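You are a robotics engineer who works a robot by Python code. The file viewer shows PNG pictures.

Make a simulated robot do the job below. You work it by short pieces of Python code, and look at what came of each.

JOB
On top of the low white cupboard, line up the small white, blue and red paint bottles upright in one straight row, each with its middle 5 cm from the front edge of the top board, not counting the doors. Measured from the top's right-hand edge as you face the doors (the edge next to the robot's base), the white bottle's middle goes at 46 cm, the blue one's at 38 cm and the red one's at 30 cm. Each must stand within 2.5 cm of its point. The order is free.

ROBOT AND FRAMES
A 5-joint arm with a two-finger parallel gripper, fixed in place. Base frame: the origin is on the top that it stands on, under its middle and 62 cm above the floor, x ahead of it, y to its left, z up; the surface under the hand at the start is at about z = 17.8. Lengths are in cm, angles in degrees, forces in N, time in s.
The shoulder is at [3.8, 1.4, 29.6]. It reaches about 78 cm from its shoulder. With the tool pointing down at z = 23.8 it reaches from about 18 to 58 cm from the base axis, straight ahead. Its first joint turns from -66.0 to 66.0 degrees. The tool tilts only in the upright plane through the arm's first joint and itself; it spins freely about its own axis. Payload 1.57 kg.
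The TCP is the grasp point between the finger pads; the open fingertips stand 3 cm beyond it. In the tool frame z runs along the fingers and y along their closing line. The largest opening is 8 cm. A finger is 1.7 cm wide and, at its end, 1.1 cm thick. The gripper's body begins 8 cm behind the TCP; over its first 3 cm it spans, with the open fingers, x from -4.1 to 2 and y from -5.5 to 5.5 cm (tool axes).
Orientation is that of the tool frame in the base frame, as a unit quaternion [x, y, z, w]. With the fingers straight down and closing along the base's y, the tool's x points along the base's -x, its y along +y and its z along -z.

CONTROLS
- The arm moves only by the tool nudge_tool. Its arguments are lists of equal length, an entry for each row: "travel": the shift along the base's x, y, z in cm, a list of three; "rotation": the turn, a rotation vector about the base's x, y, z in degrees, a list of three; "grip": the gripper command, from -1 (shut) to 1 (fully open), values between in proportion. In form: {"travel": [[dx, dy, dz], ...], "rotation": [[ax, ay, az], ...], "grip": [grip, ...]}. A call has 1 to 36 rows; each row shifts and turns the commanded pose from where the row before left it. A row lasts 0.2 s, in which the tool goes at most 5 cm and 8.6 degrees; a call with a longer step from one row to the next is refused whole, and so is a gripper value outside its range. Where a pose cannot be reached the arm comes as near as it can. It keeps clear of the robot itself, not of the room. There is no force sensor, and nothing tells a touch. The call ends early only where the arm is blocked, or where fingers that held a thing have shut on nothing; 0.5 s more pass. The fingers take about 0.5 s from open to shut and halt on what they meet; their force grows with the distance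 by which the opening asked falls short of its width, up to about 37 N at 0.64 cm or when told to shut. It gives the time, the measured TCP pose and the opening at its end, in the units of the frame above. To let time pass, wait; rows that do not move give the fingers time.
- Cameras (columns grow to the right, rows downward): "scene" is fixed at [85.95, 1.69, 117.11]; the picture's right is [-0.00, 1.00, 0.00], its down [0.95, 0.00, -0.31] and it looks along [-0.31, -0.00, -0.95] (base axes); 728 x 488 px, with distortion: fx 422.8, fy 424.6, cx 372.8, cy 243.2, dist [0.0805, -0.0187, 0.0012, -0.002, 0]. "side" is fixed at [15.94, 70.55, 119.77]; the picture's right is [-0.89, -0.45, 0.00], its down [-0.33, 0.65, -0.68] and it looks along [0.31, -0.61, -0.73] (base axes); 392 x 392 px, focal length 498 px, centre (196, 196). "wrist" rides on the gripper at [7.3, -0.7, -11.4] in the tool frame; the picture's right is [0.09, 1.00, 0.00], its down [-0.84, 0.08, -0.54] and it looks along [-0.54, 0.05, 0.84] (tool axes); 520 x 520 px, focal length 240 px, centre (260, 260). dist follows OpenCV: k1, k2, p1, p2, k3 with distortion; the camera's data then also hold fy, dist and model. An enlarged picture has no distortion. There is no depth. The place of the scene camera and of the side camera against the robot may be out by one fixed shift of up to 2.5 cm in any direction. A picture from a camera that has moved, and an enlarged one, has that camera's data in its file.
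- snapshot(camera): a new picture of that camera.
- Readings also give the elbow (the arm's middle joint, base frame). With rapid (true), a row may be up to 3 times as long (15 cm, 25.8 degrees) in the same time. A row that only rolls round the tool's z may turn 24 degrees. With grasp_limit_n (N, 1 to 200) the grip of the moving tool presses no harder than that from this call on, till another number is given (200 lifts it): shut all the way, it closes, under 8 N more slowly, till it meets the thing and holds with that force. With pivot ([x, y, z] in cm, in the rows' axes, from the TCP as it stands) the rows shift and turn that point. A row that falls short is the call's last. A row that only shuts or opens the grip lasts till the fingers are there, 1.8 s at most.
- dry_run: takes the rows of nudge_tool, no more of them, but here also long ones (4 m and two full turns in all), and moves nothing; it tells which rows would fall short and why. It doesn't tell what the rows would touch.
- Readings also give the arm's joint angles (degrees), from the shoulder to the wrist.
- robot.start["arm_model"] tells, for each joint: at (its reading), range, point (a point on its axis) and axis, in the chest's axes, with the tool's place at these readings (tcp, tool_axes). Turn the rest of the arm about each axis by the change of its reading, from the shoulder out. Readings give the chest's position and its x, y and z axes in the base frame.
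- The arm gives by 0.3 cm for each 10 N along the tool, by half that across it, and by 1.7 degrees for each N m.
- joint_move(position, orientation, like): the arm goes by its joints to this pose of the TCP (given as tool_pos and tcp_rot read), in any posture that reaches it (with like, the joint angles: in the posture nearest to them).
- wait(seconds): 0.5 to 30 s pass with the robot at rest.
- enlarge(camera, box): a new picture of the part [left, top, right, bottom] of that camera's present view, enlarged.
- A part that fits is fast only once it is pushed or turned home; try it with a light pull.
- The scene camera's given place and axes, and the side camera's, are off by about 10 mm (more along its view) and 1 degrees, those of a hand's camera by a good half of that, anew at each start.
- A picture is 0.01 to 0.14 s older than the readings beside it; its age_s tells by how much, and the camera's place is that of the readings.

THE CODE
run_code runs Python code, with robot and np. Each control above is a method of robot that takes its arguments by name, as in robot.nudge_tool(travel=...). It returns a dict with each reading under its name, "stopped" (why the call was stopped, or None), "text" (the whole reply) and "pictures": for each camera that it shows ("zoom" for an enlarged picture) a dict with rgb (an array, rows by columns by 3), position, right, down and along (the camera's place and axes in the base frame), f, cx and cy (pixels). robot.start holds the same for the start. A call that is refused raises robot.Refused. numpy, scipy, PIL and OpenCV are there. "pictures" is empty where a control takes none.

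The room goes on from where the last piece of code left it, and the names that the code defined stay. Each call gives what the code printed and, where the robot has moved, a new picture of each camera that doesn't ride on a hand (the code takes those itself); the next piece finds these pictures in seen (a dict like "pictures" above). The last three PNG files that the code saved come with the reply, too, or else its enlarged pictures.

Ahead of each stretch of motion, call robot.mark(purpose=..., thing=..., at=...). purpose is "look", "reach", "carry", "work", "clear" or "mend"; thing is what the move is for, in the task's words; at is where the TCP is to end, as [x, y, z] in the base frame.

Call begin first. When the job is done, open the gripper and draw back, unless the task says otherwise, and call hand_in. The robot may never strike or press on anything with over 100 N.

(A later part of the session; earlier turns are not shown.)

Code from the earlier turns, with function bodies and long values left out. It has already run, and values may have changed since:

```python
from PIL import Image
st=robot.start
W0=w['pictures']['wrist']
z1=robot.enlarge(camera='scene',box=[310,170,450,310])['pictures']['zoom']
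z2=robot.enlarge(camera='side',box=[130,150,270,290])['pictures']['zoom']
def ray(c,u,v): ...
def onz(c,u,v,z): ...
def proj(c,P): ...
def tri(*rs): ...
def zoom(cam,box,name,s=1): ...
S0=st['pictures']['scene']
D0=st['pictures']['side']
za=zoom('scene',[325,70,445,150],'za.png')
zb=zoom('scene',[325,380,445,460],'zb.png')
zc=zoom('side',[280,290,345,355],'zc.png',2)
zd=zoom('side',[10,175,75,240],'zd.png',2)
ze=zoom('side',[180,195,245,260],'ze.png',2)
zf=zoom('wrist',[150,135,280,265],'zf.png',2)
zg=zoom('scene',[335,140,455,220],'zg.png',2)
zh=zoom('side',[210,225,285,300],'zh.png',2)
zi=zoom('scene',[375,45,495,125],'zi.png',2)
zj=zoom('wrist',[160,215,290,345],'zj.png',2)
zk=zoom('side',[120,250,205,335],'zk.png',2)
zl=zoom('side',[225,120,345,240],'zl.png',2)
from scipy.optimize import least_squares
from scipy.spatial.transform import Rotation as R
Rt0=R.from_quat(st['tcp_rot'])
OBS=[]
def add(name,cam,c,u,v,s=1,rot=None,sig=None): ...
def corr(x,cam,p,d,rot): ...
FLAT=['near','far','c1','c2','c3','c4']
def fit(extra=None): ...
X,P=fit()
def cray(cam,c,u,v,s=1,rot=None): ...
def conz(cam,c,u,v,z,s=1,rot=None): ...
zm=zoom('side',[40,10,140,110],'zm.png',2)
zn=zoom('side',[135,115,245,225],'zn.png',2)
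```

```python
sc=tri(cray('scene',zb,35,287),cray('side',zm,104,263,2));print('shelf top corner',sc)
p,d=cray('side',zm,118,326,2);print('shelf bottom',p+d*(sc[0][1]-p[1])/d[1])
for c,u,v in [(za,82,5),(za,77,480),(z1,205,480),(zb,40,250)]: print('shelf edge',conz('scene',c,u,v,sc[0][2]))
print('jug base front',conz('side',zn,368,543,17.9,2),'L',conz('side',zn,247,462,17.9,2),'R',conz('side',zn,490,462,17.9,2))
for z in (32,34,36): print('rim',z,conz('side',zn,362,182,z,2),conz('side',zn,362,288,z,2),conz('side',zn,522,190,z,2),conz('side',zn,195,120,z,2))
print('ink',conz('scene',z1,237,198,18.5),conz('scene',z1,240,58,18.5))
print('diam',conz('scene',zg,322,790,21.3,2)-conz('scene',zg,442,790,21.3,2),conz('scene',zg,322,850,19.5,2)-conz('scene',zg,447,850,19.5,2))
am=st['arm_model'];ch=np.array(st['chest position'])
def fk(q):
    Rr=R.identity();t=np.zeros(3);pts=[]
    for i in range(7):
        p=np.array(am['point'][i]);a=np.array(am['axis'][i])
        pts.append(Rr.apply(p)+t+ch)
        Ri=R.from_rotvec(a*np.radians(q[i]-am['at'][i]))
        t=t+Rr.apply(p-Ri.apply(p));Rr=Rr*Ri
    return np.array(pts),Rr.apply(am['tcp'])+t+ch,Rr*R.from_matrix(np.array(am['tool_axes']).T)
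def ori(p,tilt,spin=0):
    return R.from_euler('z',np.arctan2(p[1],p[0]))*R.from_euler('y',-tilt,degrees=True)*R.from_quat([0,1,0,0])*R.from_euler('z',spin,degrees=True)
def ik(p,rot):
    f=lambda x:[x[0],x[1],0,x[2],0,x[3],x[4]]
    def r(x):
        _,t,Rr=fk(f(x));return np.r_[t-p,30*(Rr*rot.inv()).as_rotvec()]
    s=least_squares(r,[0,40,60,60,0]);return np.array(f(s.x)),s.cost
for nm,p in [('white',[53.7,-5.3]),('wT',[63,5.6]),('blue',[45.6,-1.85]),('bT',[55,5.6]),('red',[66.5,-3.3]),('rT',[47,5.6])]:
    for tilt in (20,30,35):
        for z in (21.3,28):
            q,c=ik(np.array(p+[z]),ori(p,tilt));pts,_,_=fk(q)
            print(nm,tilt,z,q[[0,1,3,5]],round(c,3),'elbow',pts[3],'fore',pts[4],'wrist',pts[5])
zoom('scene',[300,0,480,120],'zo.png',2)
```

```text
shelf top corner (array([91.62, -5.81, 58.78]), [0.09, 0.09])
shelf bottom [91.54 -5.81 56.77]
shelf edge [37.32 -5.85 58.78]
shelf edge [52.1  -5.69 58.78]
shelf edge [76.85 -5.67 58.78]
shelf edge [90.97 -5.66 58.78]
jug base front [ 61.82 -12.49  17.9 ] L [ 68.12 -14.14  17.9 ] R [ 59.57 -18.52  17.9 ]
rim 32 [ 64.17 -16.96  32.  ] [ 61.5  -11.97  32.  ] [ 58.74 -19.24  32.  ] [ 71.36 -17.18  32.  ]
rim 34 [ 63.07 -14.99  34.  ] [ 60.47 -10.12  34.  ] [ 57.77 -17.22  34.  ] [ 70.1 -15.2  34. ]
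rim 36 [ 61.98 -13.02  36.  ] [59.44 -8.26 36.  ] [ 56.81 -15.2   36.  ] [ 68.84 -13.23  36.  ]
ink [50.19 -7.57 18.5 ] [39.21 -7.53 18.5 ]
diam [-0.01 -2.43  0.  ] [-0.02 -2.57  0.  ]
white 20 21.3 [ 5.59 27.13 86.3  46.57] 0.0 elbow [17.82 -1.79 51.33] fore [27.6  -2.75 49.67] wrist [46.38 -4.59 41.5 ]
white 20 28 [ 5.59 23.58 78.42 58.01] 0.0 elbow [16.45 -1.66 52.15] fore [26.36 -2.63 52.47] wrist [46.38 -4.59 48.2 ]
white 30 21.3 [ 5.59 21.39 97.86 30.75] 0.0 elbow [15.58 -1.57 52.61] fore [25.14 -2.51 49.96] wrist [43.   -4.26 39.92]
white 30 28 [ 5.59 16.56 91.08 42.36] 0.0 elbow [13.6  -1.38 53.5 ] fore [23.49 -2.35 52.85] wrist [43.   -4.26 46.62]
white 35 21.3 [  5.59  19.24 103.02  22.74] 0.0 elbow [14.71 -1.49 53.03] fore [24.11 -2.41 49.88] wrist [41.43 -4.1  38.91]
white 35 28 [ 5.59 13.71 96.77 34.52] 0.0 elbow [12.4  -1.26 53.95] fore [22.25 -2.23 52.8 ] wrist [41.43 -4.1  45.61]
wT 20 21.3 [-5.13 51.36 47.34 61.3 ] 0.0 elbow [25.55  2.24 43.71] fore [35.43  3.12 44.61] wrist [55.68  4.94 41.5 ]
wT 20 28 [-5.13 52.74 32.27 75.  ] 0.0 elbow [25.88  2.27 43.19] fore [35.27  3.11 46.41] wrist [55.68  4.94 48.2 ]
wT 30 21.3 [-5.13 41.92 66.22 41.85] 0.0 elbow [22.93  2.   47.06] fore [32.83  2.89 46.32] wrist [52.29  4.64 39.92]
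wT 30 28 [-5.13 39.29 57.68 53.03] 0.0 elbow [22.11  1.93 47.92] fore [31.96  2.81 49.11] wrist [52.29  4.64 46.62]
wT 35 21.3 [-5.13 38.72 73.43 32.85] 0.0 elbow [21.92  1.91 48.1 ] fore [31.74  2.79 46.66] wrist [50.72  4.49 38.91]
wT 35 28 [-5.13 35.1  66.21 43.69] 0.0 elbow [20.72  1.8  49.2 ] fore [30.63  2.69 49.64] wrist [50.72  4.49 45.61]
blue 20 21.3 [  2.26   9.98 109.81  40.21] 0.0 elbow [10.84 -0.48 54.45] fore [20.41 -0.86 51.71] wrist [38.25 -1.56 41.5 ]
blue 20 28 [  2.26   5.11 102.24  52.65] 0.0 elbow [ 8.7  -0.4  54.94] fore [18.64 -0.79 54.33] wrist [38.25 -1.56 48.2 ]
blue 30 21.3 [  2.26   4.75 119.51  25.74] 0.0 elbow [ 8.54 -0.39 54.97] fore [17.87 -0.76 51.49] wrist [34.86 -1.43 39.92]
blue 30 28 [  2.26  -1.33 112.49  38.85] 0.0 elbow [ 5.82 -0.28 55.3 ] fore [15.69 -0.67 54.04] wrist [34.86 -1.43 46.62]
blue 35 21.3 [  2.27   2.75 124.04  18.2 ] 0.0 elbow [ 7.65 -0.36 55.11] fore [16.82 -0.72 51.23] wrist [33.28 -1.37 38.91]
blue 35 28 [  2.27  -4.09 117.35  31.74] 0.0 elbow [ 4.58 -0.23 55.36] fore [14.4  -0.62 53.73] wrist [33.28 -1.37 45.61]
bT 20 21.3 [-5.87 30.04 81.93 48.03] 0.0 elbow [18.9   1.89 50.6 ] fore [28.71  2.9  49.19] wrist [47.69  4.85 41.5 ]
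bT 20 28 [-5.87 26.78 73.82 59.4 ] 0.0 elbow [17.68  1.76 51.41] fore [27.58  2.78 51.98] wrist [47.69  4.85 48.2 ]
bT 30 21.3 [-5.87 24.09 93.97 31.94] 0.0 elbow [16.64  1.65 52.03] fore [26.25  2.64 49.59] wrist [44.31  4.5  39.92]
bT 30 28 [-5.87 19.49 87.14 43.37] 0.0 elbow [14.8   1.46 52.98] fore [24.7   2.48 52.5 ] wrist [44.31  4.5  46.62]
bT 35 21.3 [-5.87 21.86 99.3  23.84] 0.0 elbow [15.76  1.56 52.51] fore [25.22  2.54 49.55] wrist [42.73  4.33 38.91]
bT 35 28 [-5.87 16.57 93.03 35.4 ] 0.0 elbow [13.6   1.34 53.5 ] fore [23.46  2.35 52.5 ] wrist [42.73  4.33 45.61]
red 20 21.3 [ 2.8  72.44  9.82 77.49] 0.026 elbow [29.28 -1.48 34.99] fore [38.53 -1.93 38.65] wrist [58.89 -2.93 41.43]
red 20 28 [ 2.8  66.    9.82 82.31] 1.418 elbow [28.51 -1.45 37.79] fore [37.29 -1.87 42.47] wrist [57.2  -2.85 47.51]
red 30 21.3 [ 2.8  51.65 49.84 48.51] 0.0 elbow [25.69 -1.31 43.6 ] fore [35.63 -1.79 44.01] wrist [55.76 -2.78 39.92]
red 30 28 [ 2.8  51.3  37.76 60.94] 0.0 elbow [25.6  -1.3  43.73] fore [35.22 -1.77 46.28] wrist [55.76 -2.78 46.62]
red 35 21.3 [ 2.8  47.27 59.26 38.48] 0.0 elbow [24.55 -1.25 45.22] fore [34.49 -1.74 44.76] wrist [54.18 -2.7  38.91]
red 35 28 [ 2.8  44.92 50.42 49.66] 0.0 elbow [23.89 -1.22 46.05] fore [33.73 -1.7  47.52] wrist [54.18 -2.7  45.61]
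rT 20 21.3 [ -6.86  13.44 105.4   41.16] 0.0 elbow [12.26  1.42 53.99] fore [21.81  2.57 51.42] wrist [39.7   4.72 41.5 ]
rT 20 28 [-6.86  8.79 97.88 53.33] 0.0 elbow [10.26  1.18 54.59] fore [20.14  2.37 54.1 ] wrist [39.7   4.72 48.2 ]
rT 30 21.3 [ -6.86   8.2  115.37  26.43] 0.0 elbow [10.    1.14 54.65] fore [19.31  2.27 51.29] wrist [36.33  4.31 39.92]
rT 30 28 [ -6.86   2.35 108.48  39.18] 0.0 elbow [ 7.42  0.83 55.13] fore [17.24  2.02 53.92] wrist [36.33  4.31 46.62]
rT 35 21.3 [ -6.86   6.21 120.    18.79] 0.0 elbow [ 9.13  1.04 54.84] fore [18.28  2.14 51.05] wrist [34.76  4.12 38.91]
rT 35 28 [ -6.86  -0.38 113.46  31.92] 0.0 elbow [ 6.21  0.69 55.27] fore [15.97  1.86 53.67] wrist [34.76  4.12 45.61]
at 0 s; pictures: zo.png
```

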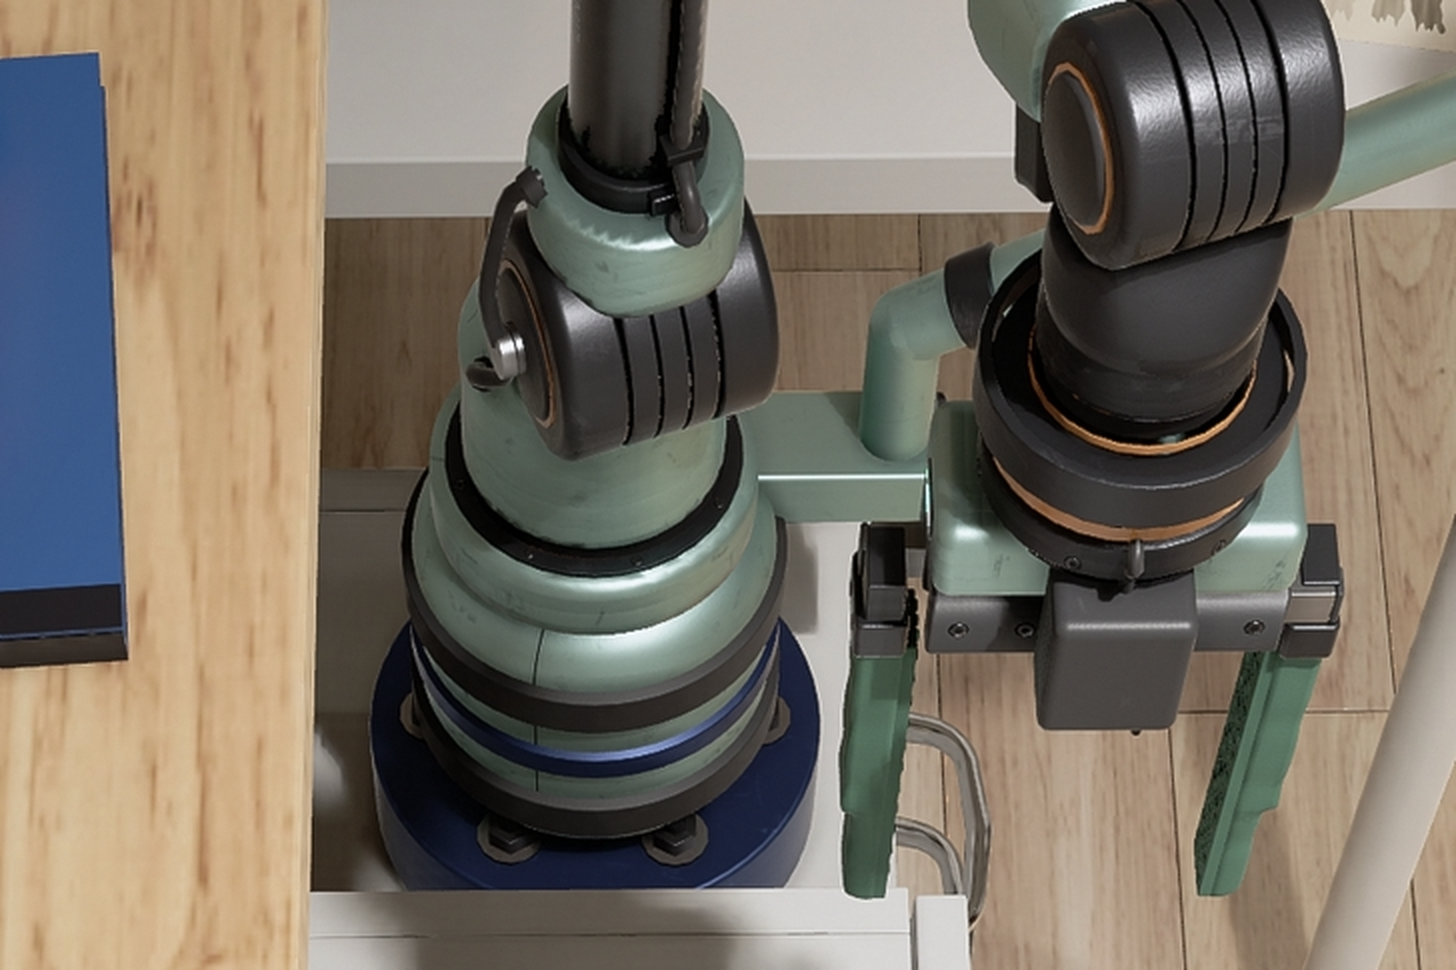

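```python
from scipy.interpolate import BSpline
cur=st
def curve(ctrl,n):
    ctrl=np.array(ctrl,float);m=len(ctrl);k=min(3,m-1)
    kn=np.r_[[0]*k,np.linspace(0,1,m-k+1),[1]*k]
    u=np.linspace(0,1,400);pts=BSpline(kn,ctrl,k)(u)
    L=np.r_[0,np.cumsum(np.linalg.norm(np.diff(pts,axis=0),axis=1))];L/=L[-1]
    s=np.arange(1,n+1)/n;s=3*s**2-2*s**3
    return np.array([np.interp(s,L,pts[:,i]) for i in range(3)]).T,s
def state():
    p=np.array(cur['tool_pos']);r=R.from_quat(cur['tcp_rot'])
    z=r.apply([0,0,1]);a=np.arctan2(p[1],p[0])
    tilt=np.degrees(np.arctan2(z[0]*np.cos(a)+z[1]*np.sin(a),-z[2]))
    spin=np.degrees((ori(p,tilt).inv()*r).as_rotvec()[2])
    return p,r,tilt,spin
G=lambda w:w/4-1
def plan(ctrl,n,tilt,g0,g1=None,t_from=0.0):
    p,r,t0,s0=state()
    pts,s=curve([p]+list(ctrl),n)
    g1=g0 if g1 is None else g1
    tr=[];ro=[];gr=[];poses=[]
    for q,si in zip(pts,s):
        sj=np.clip((si-t_from)/(1-t_from),0,1)
        rr=ori(q,t0+(tilt-t0)*sj,s0*(1-si))
        tr.append((q-p).tolist());ro.append(np.degrees((rr*r.inv()).as_rotvec()).tolist());gr.append(float(g0+(g1-g0)*si))
        p,r=q,rr;poses.append((q,rr))
    return dict(travel=tr,rotation=ro,grip=gr),poses
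def shelf_clear(poses):
    out=[]
    for p,r in poses:
        q,c=ik(p,r);pts,t,_=fk(q);chain=[pts[1],pts[3],pts[4],pts[5],t]
        S=np.vstack([np.linspace(a,b,12) for a,b in zip(chain,chain[1:])])
        dy=np.maximum(S[:,1]+5.7,0);dz=np.maximum(np.maximum(56.6-S[:,2],S[:,2]-58.9),0)
        out.append(np.hypot(dy,dz).min())
    return np.array(out)
def go(rows,**k):
    global cur
    cur=robot.nudge_tool(**rows,**k);print(cur['text']);return cur
TOP=17.9
def grasp_pose(b,tilt,z=21.6,zc=20.0):
    b=np.array(b[:2]);u=b/np.linalg.norm(b)
    return np.r_[b-u*(z-zc)*np.tan(np.radians(tilt)),z]
def back(p,tilt,d): return p-ori(p,tilt).apply([0,0,1])*d
gw=grasp_pose(P['white'],20);pre=back(gw,20,5.5)
rows,poses=plan([[44,6,35],back(gw,20,9)+[0,0.5,0],pre],14,20,1,G(5.0))
print(gw,pre);print(shelf_clear(poses));print(np.array([p for p,r in poses]))
print(robot.dry_run(**rows)['text'])
```

```text
[53.09 -5.27 21.6 ] [51.22 -5.09 26.77]
[7.56 7.53 7.46 7.36 7.22 7.02 6.76 6.45 5.86 5.24 4.88 4.81 4.94 5.04]
[[32.45 11.42 43.2 ]
 [33.4  10.95 42.52]
 [34.83 10.17 41.5 ]
 [36.62  9.08 40.2 ]
 [38.64  7.7  38.72]
 [40.76  6.05 37.12]
 [42.88  4.19 35.47]
 [44.9   2.21 33.83]
 [46.73  0.22 32.24]
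 [48.31 -1.65 30.75]
 [49.58 -3.23 29.36]
 [50.51 -4.38 28.13]
 [51.05 -4.97 27.17]
 [51.22 -5.09 26.77]]
every row is in reach
at 0 s; pictures: scene, side
```

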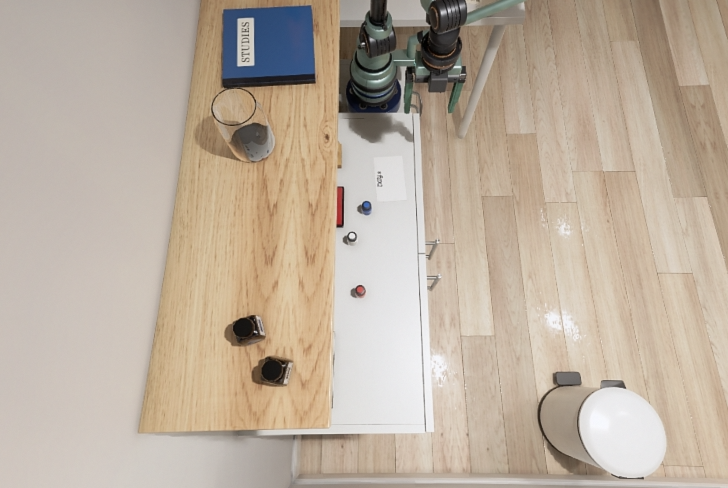

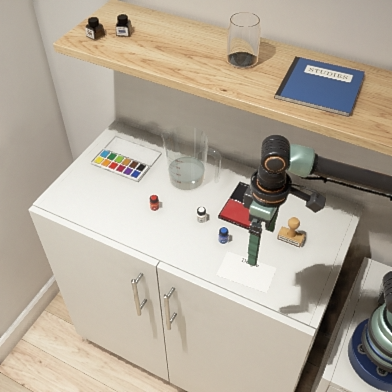

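```python
pre=back(gw,20,5.0)
rows,poses=plan([[48,8,31],[50.8,-4.3,28.5],pre],15,20,1,G(5.0))
print(shelf_clear(poses))
for p,r in poses[7:]:
    pts=fk(ik(p,r)[0])[0];print(p,pts[3],pts[4])
robot.mark(purpose='reach',thing='white paint bottle',at=gw.tolist())
go(rows)
def wsnap(name):
    c=robot.snapshot(camera='wrist')['pictures']['wrist']
    Image.fromarray(c['rgb']).resize((1040,1040),Image.LANCZOS).save(name);return c,R.from_quat(cur['tcp_rot'])
W1,Rt1=wsnap('w1.png')
```

```text
[7.58 7.6  7.63 7.64 7.63 7.56 7.42 7.19 6.89 6.53 5.89 5.42 5.18 5.15
 5.21]
[44.75  5.21 33.37] [10.55  1.18 54.51] [20.31  2.34 56.12]
[46.61  3.28 31.79] [11.59  0.77 54.23] [21.46  1.48 55.36]
[48.2   1.22 30.39] [12.5   0.27 53.94] [22.44  0.54 54.65]
[49.44 -0.81 29.18] [13.26 -0.26 53.66] [23.21 -0.41 54.01]
[50.35 -2.63 28.17] [13.83 -0.76 53.43] [23.78 -1.27 53.47]
[50.95 -4.06 27.32] [14.24 -1.17 53.25] [24.17 -1.95 53.02]
[51.28 -4.9  26.63] [14.5  -1.42 53.12] [24.41 -2.36 52.68]
[51.39 -5.1  26.3 ] [14.6  -1.49 53.08] [24.5  -2.46 52.52]
clock: 3.5
tool_pos: [51.36, -5.05, 26.24]
tcp_rot: [0.048, 0.984, -0.009, 0.174]
gripper_width: 5.1
joint angles: [5.6, 19.0, 0.0, 88.5, 0.0, 52.4, -0.2]
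elbow: [14.64, -1.22, 53.26]
joints allow a turn about the tool's z of: [170.0, -170.0]
chest position: [0.04, -0.05, 29.49]
chest axes: [[1.0, 0.0, 0.0], [0.0, 1.0, 0.0], [0.0, 0.0, 1.0]]
at 4 s; pictures: scene, side, w1.png
```

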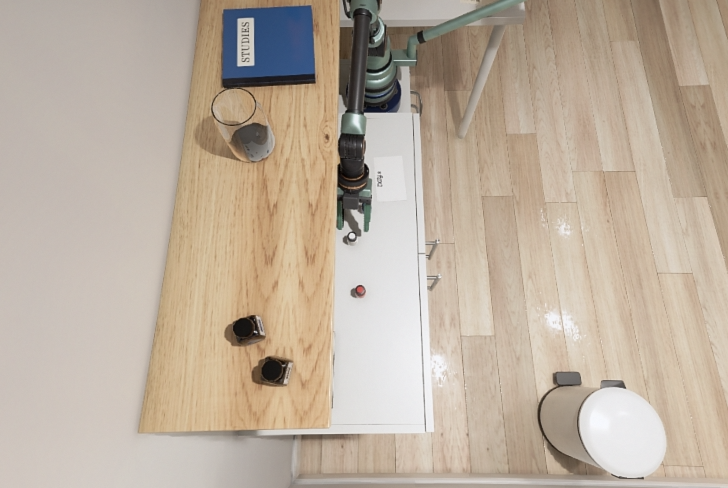

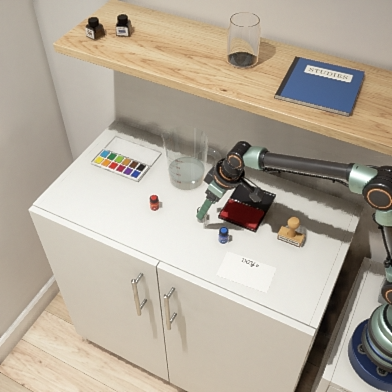

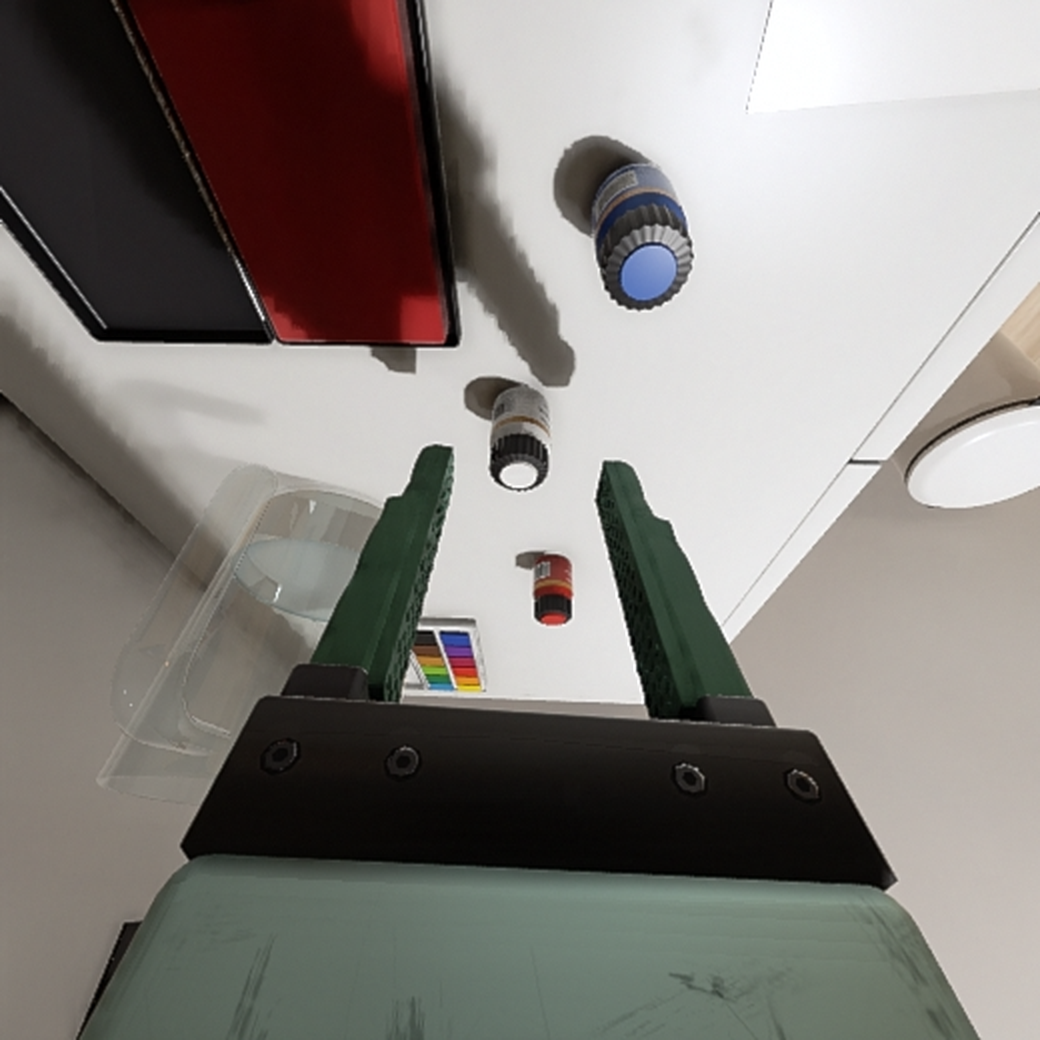

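```python
for n,u,v in [('blue',648,272),('white',518,474),('red',553,619.5),('c4',747,112),('gap',880,462)]:
    print(n,P[n],conz('wrist',W1,u,v,P[n][2],2,Rt1))
    add(n,'wrist',W1,u,v,2,Rt1,0.003)
X,P=fit()
zp=zoom('scene',[315,185,405,255],'zp.png')
zq=zoom('side',[180,165,270,255],'zq.png',2)
```

```text
blue [45.64 -1.85 21.96] [45.83 -1.89 21.96]
white [53.67 -5.33 21.96] [53.63 -5.34 21.96]
red [66.55 -3.33 21.96] [66.45 -3.36 21.96]
c4 [43.2   0.81 17.92] [43.49  0.78 17.92]
gap [56.8  12.57 17.57] [56.94 12.23 17.57]
cost 9.846549998043677 
scene [ 0.32 -0.51  0.56  0.04 -0.4  -0.18] side [-0.07  0.   -0.28  1.    0.23  0.38] wrist [ 0.7  -0.2  -0.88 -0.04 -0.04 -0.4 ] common [ 0.56 -1.61  0.49] top 17.872577300720987
b1 [ 3.52 -3.33  2.  ] [1.48 0.16 2.  ]
b2 [3.53 3.33 2.  ] [1.48 0.16 2.  ]
blue [45.84 -1.82 21.91] [0.19 0.1  0.17]
c1 [30.68 -0.06 17.87] [0.21 0.1  0.17]
c2 [30.11  7.55 17.88] [0.21 0.1  0.17]
c3 [42.87  8.47 17.88] [0.21 0.11 0.17]
c4 [43.4   0.87 17.88] [0.2  0.1  0.17]
fL [32.88  7.54 40.35] [0.22 0.09 0.21]
fLb [31.29  7.55 40.42] [0.17 0.09 0.17]
fR [32.88 15.69 40.44] [0.22 0.12 0.19]
far [97.14 10.86 17.87] [0.34 0.25 0.17]
gap [57.07 12.72 17.51] [0.22 0.15 0.19]
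h1 [52.4  16.63 13.13] [0.23 0.15 0.22]
h2 [61.72 16.67 13.17] [0.24 0.17 0.22]
near [16.89 10.69 17.86] [0.24 0.11 0.18]
red [66.93 -3.26 21.91] [0.23 0.14 0.17]
ring [31.42 13.62 64.94] [0.2  0.37 0.2 ]
white [53.91 -5.32 21.89] [0.21 0.11 0.17]
at 4 s; pictures: zp.png, zq.png
```

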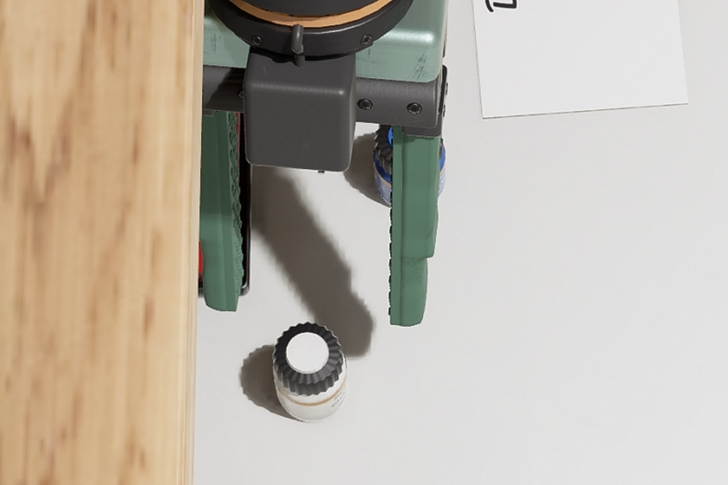

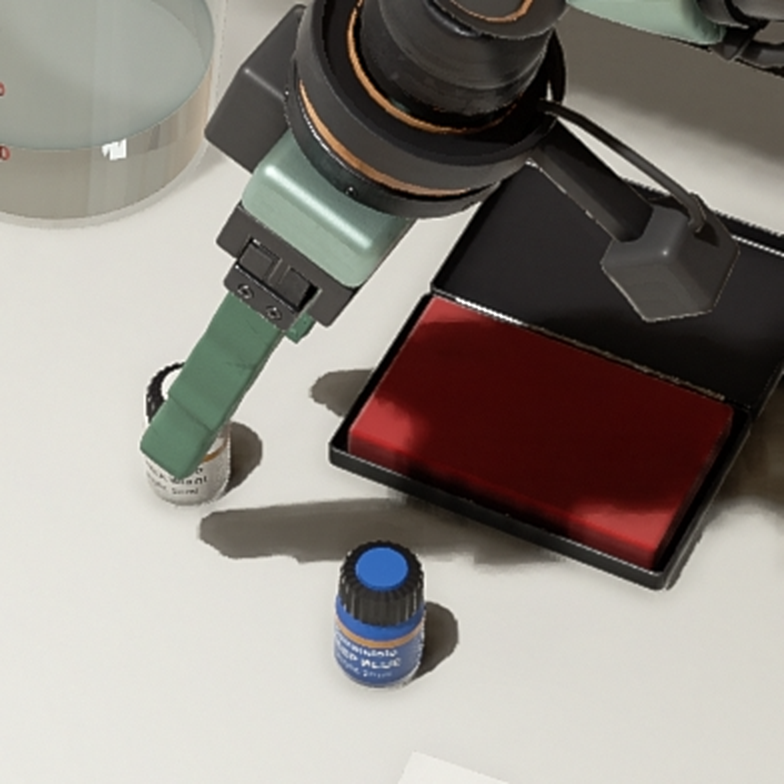

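```python
gw=grasp_pose([53.85,-5.32],20,z=21.55)
rows,_=plan([gw],5,20,G(5.0))
def still(rows,g,n=1):
    for _ in range(n):
        rows['travel'].append([0,0,0]);rows['rotation'].append([0,0,0]);rows['grip'].append(float(g))
    return rows
still(rows,-1)
robot.mark(purpose='reach',thing='white paint bottle',at=gw.tolist())
go(rows,grasp_limit_n=15)
print(state())
W2,Rt2=wsnap('w2.png')
zp=zoom('scene',[315,195,405,265],'zp.png')
zq=zoom('side',[170,170,250,250],'zq.png',2)
```

```text
clock: 6.6
tool_pos: [53.2, -5.36, 21.59]
tcp_rot: [0.048, 0.984, -0.009, 0.173]
gripper_width: 2.46
joint angles: [5.8, 26.4, 0.0, 87.0, 0.0, 46.6, -0.3]
elbow: [17.52, -1.7, 51.7]
joints allow a turn about the tool's z of: [170.0, -170.0]
chest position: [0.04, -0.05, 29.49]
chest axes: [[1.0, 0.0, 0.0], [0.0, 1.0, 0.0], [0.0, 0.0, 1.0]]
(array([53.2 , -5.36, 21.59]), Rotation.from_matrix(array([[-0.94,  0.1 ,  0.34],
                            [ 0.09,  1.  , -0.03],
                            [-0.34, -0.  , -0.94]])), np.float64(19.94605925162681), np.float64(-0.16888678191522546))
at 7 s; pictures: scene, side, w2.png, zp.png, zq.png
```

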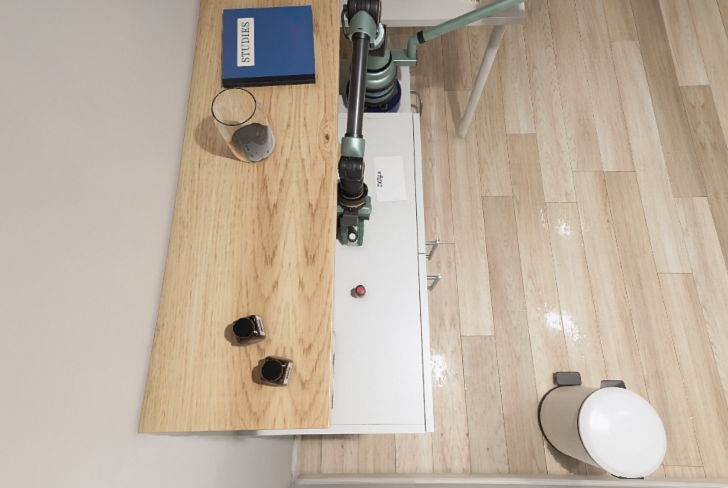

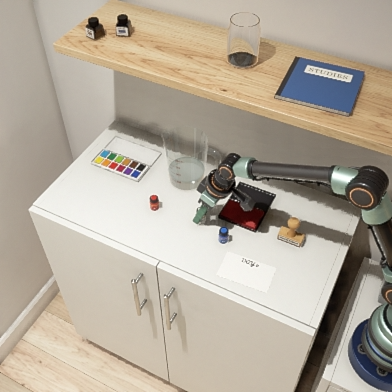

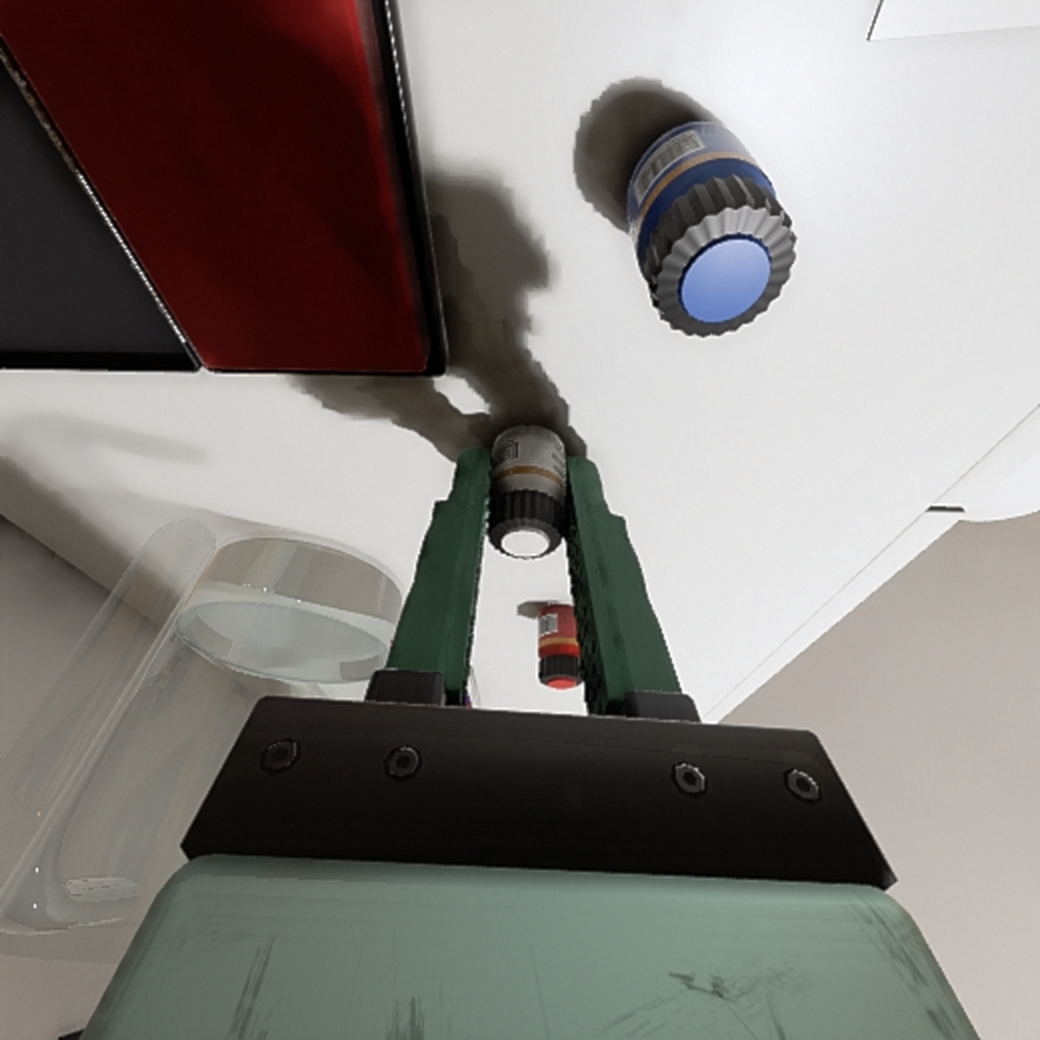

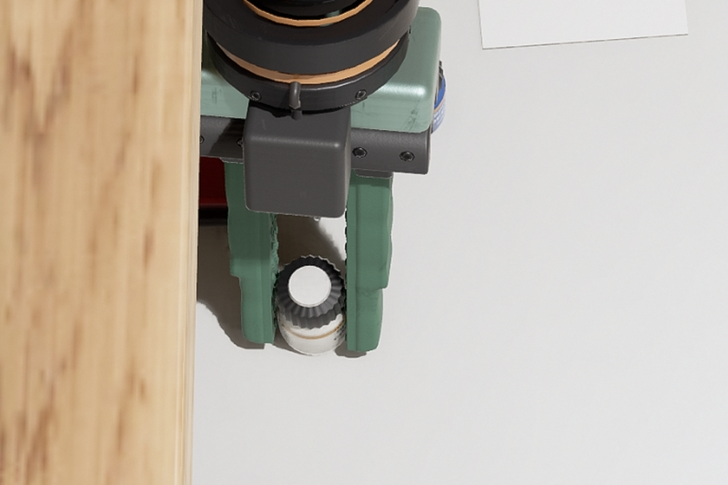

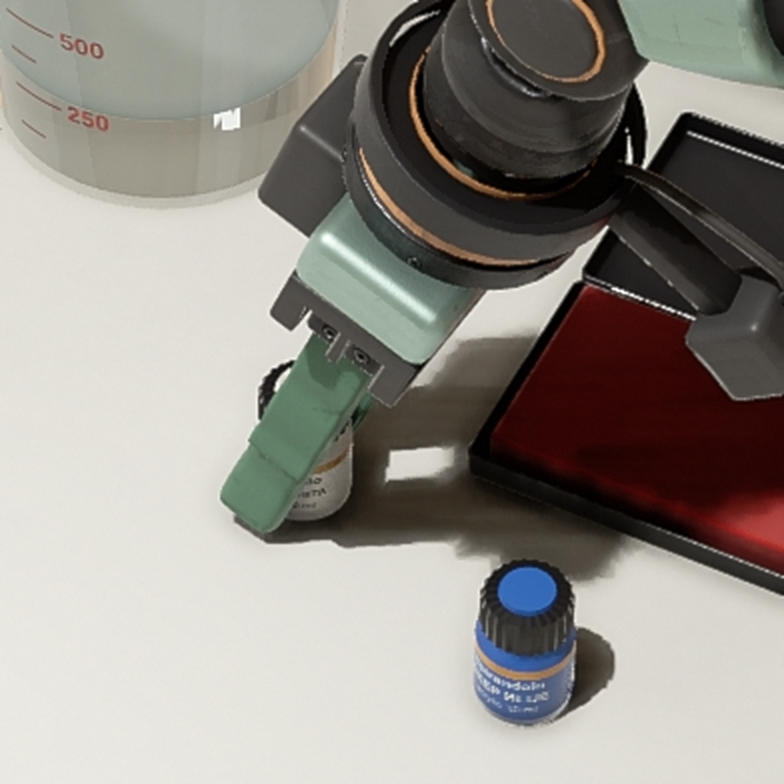

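```python
T={'white':[63.05,5.75],'blue':[55.05,5.74],'red':[47.05,5.73]}
print('held top',conz('wrist',W2,525,543,21.9,2,Rt2),conz('scene',zp,309,286,21.9),'blue',conz('wrist',W2,726,280,21.9,2,Rt2))
p0=state()[0]
tw=grasp_pose(T['white'],20,z=21.57)
rows,poses=plan([p0+[0,0,5],tw+[0,0,5],tw],12,20,-1)
print(shelf_clear(poses));print(robot.dry_run(**rows)['text'])
robot.mark(purpose='carry',thing='white paint bottle',at=tw.tolist())
go(rows)
W3,Rt3=wsnap('w3.png')
zp=zoom('scene',[355,235,445,305],'zp.png')
zq=zoom('side',[115,180,195,260],'zq.png',2)
```

```text
held top [53.96 -5.27 21.9 ] [54.04 -5.23 21.9 ] blue [45.7  -1.83 21.9 ]
[ 6.3   6.32  6.59  7.17  7.9   8.9  10.12 11.46 12.79 13.82 14.34 14.47]
every row is in reach
clock: 9.4
tool_pos: [62.69, 5.81, 21.58]
tcp_rot: [-0.045, 0.984, 0.009, 0.173]
gripper_width: 2.46
joint angles: [-5.2, 50.4, 0.0, 48.6, 0.0, 61.1, 0.1]
elbow: [25.2, 2.44, 44.27]
joints allow a turn about the tool's z of: [170.0, -170.0]
chest position: [0.04, -0.05, 29.49]
chest axes: [[1.0, 0.0, 0.0], [0.0, 1.0, 0.0], [0.0, 0.0, 1.0]]
at 9 s; pictures: scene, side, w3.png, zp.png, zq.png
```

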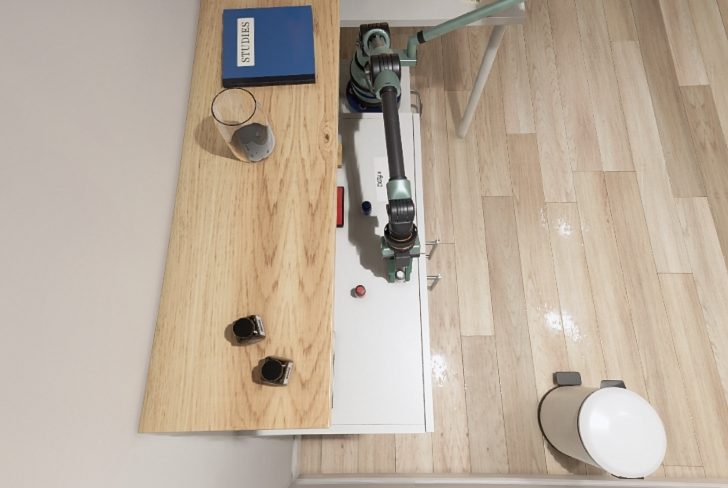

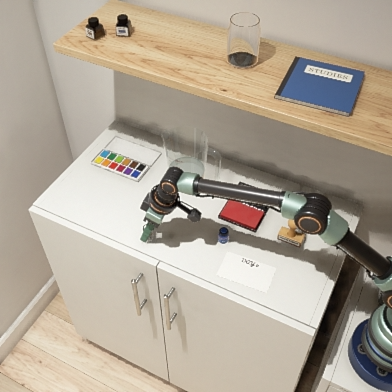

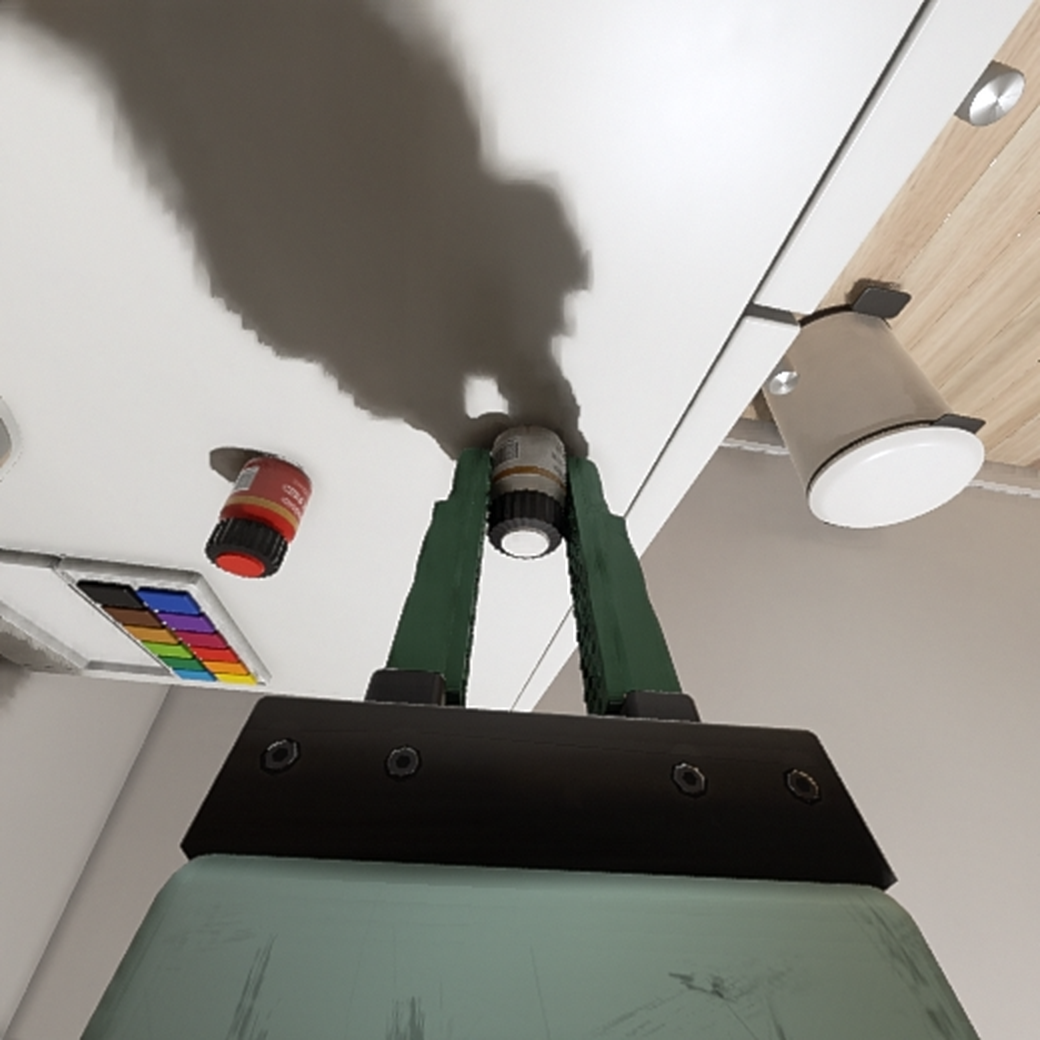

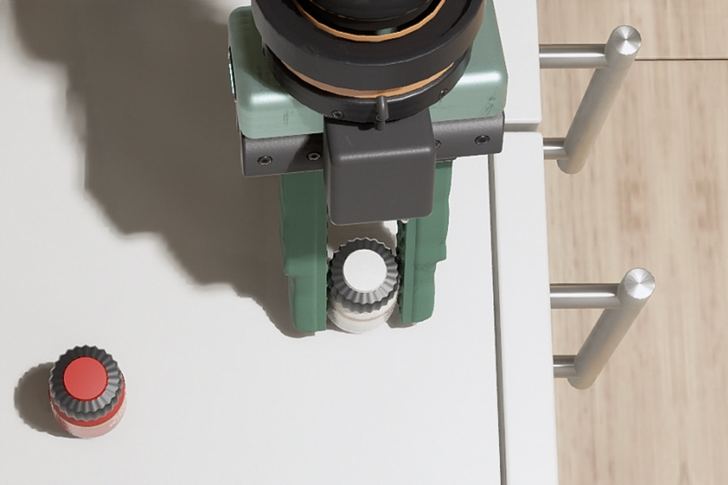

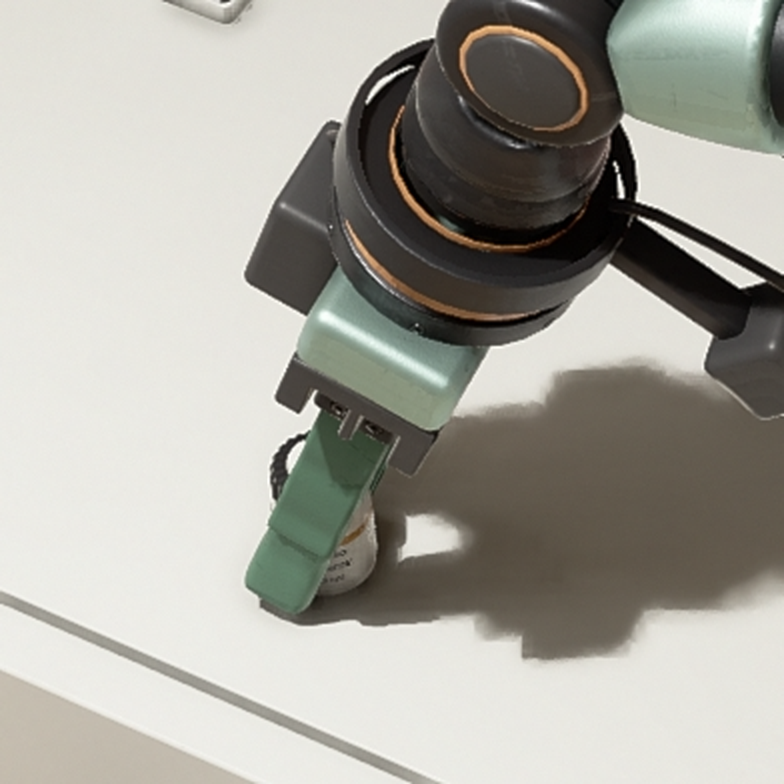

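```python
print('white',conz('scene',zp,365,271,21.9),conz('wrist',W3,525,543,21.9,2,Rt3),'edge',conz('scene',zp,494,305,17.87),'red',conz('scene',zp,85.5,379,21.9),conz('wrist',W3,240,565,21.9,2,Rt3))
def finger_clear(poses,b,w):
    out=[];pp,rr=state()[:2]
    pts=np.array([[x,s*y,z] for x in (-.85,0,.85) for s in (-1,1) for y in (w/2,w/2+.6,w/2+1.2) for z in np.linspace(-4,3,15)])
    for p,r in poses:
        m=99
        for a in (.25,.5,.75,1):
            Q=r.apply(pts)+pp+(p-pp)*a
            dr=np.maximum(np.hypot(Q[:,0]-b[0],Q[:,1]-b[1])-1.3,0);dz=np.maximum(Q[:,2]-21.95,0)
            m=min(m,np.hypot(dr,dz).min())
        out.append(m);pp=p
    return np.array(out)
p0=state()[0]
gb=grasp_pose([45.8,-1.82],20,z=21.55)
rows,poses=plan([back(p0,20,4),back(p0,20,7.5),back(gb,20,7.5)+[1.5,0,0],back(gb,20,4.5)+[1,0,0],gb],15,20,G(5.0))
print(np.array([p for p,r in poses]))
print(shelf_clear(poses));print(finger_clear(poses,[63.3,5.85],5),finger_clear(poses,[45.8,-1.82],5));print(robot.dry_run(**rows)['text'])
zr=zoom('scene',[340,30,430,100],'zr.png')
```

```text
white [63.34  6.09 21.9 ] [63.52  5.88 21.9 ] edge [63.58 10.82 17.87] red [66.99 -3.25 21.9 ] [67.19 -3.66 21.9 ]
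[[62.57  5.8  21.92]
 [62.22  5.76 22.86]
 [61.64  5.69 24.31]
 [60.65  5.47 26.04]
 [58.87  4.84 27.41]
 [56.55  3.87 28.07]
 [54.04  2.76 28.36]
 [51.48  1.61 28.42]
 [48.97  0.46 28.26]
 [46.66 -0.64 27.8 ]
 [45.05 -1.5  26.43]
 [44.91 -1.73 24.46]
 [45.06 -1.78 22.91]
 [45.19 -1.79 21.91]
 [45.24 -1.8  21.55]]
[14.47 13.93 13.12 12.01 10.6   9.22  7.92  6.94  6.26  5.83  5.61  5.58
  5.6   5.62  5.63]
[ 1.18  1.18  1.2   1.19  2.29  3.87  5.72  7.91 10.17 12.43 14.42 15.52
 15.45 15.33 15.29] [14.52 14.44 14.38 14.   12.67 10.52  8.1   5.78  3.85  2.77  1.68  1.11
  1.16  1.19  1.2 ]
every row is in reach
at 9 s; pictures: scene, side, zr.png
```

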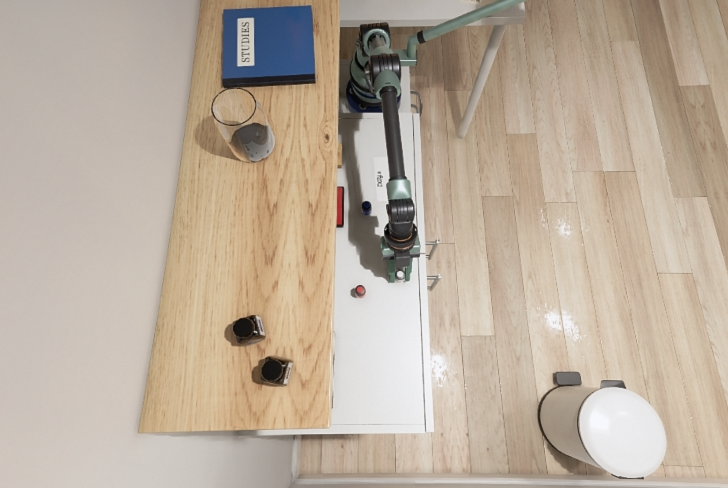

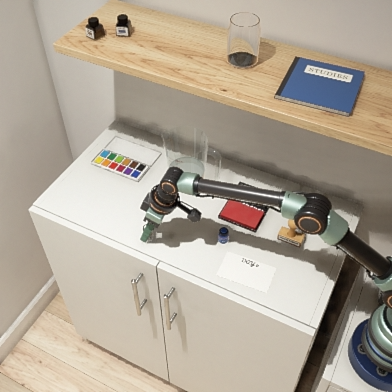

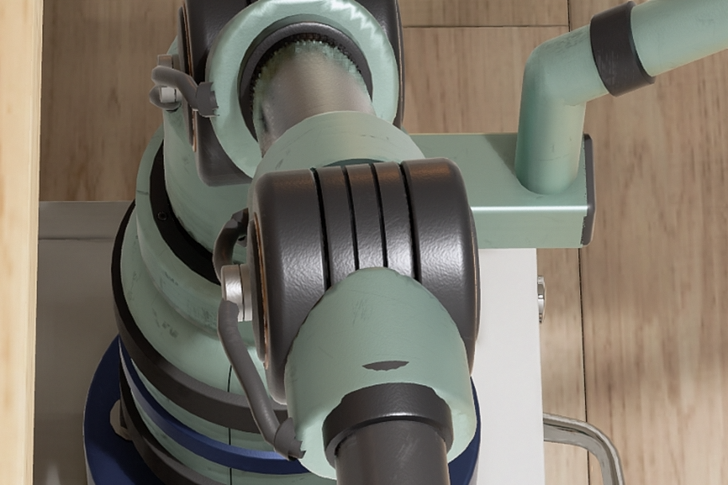

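```python
def release(thing,w=5.0):
    robot.mark(purpose='clear',thing=thing,at=list(map(float,cur['tool_pos'])))
    go(dict(travel=[[0,0,0]],rotation=[[0,0,0]],grip=[G(w)]))
release('white paint bottle')
assert cur['gripper_width']>4.5
p0=state()[0]
rows,poses=plan([back(p0,20,4),back(p0,20,7.5),back(gb,20,7.5)+[1.5,0,0],back(gb,20,4.5)+[1,0,0],gb],15,20,G(5.0))
still(rows,-1)
robot.mark(purpose='reach',thing='blue paint bottle',at=gb.tolist())
go(rows)
W4,Rt4=wsnap('w4.png')
zp=zoom('scene',[320,190,440,300],'zp.png')
zq=zoom('side',[135,160,255,280],'zq.png',2)
```

```text
clock: 10.0
tool_pos: [62.69, 5.81, 21.57]
tcp_rot: [-0.044, 0.984, 0.008, 0.173]
gripper_width: 4.97
joint angles: [-5.2, 50.4, 0.0, 48.6, 0.0, 61.0, 0.1]
elbow: [25.2, 2.44, 44.27]
joints allow a turn about the tool's z of: [170.0, -170.0]
chest position: [0.04, -0.05, 29.49]
chest axes: [[1.0, 0.0, 0.0], [0.0, 1.0, 0.0], [0.0, 0.0, 1.0]]
clock: 15.0
tool_pos: [45.11, -2.0, 21.6]
tcp_rot: [0.017, 0.984, -0.004, 0.175]
gripper_width: 2.46
joint angles: [2.4, 8.9, 0.0, 110.9, 0.0, 40.0, -0.4]
elbow: [10.51, -0.25, 54.64]
joints allow a turn about the tool's z of: [170.0, -170.0]
chest position: [0.04, -0.05, 29.49]
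chest axes: [[1.0, 0.0, 0.0], [0.0, 1.0, 0.0], [0.0, 0.0, 1.0]]
at 15 s; pictures: scene, side, w4.png, zp.png, zq.png
```

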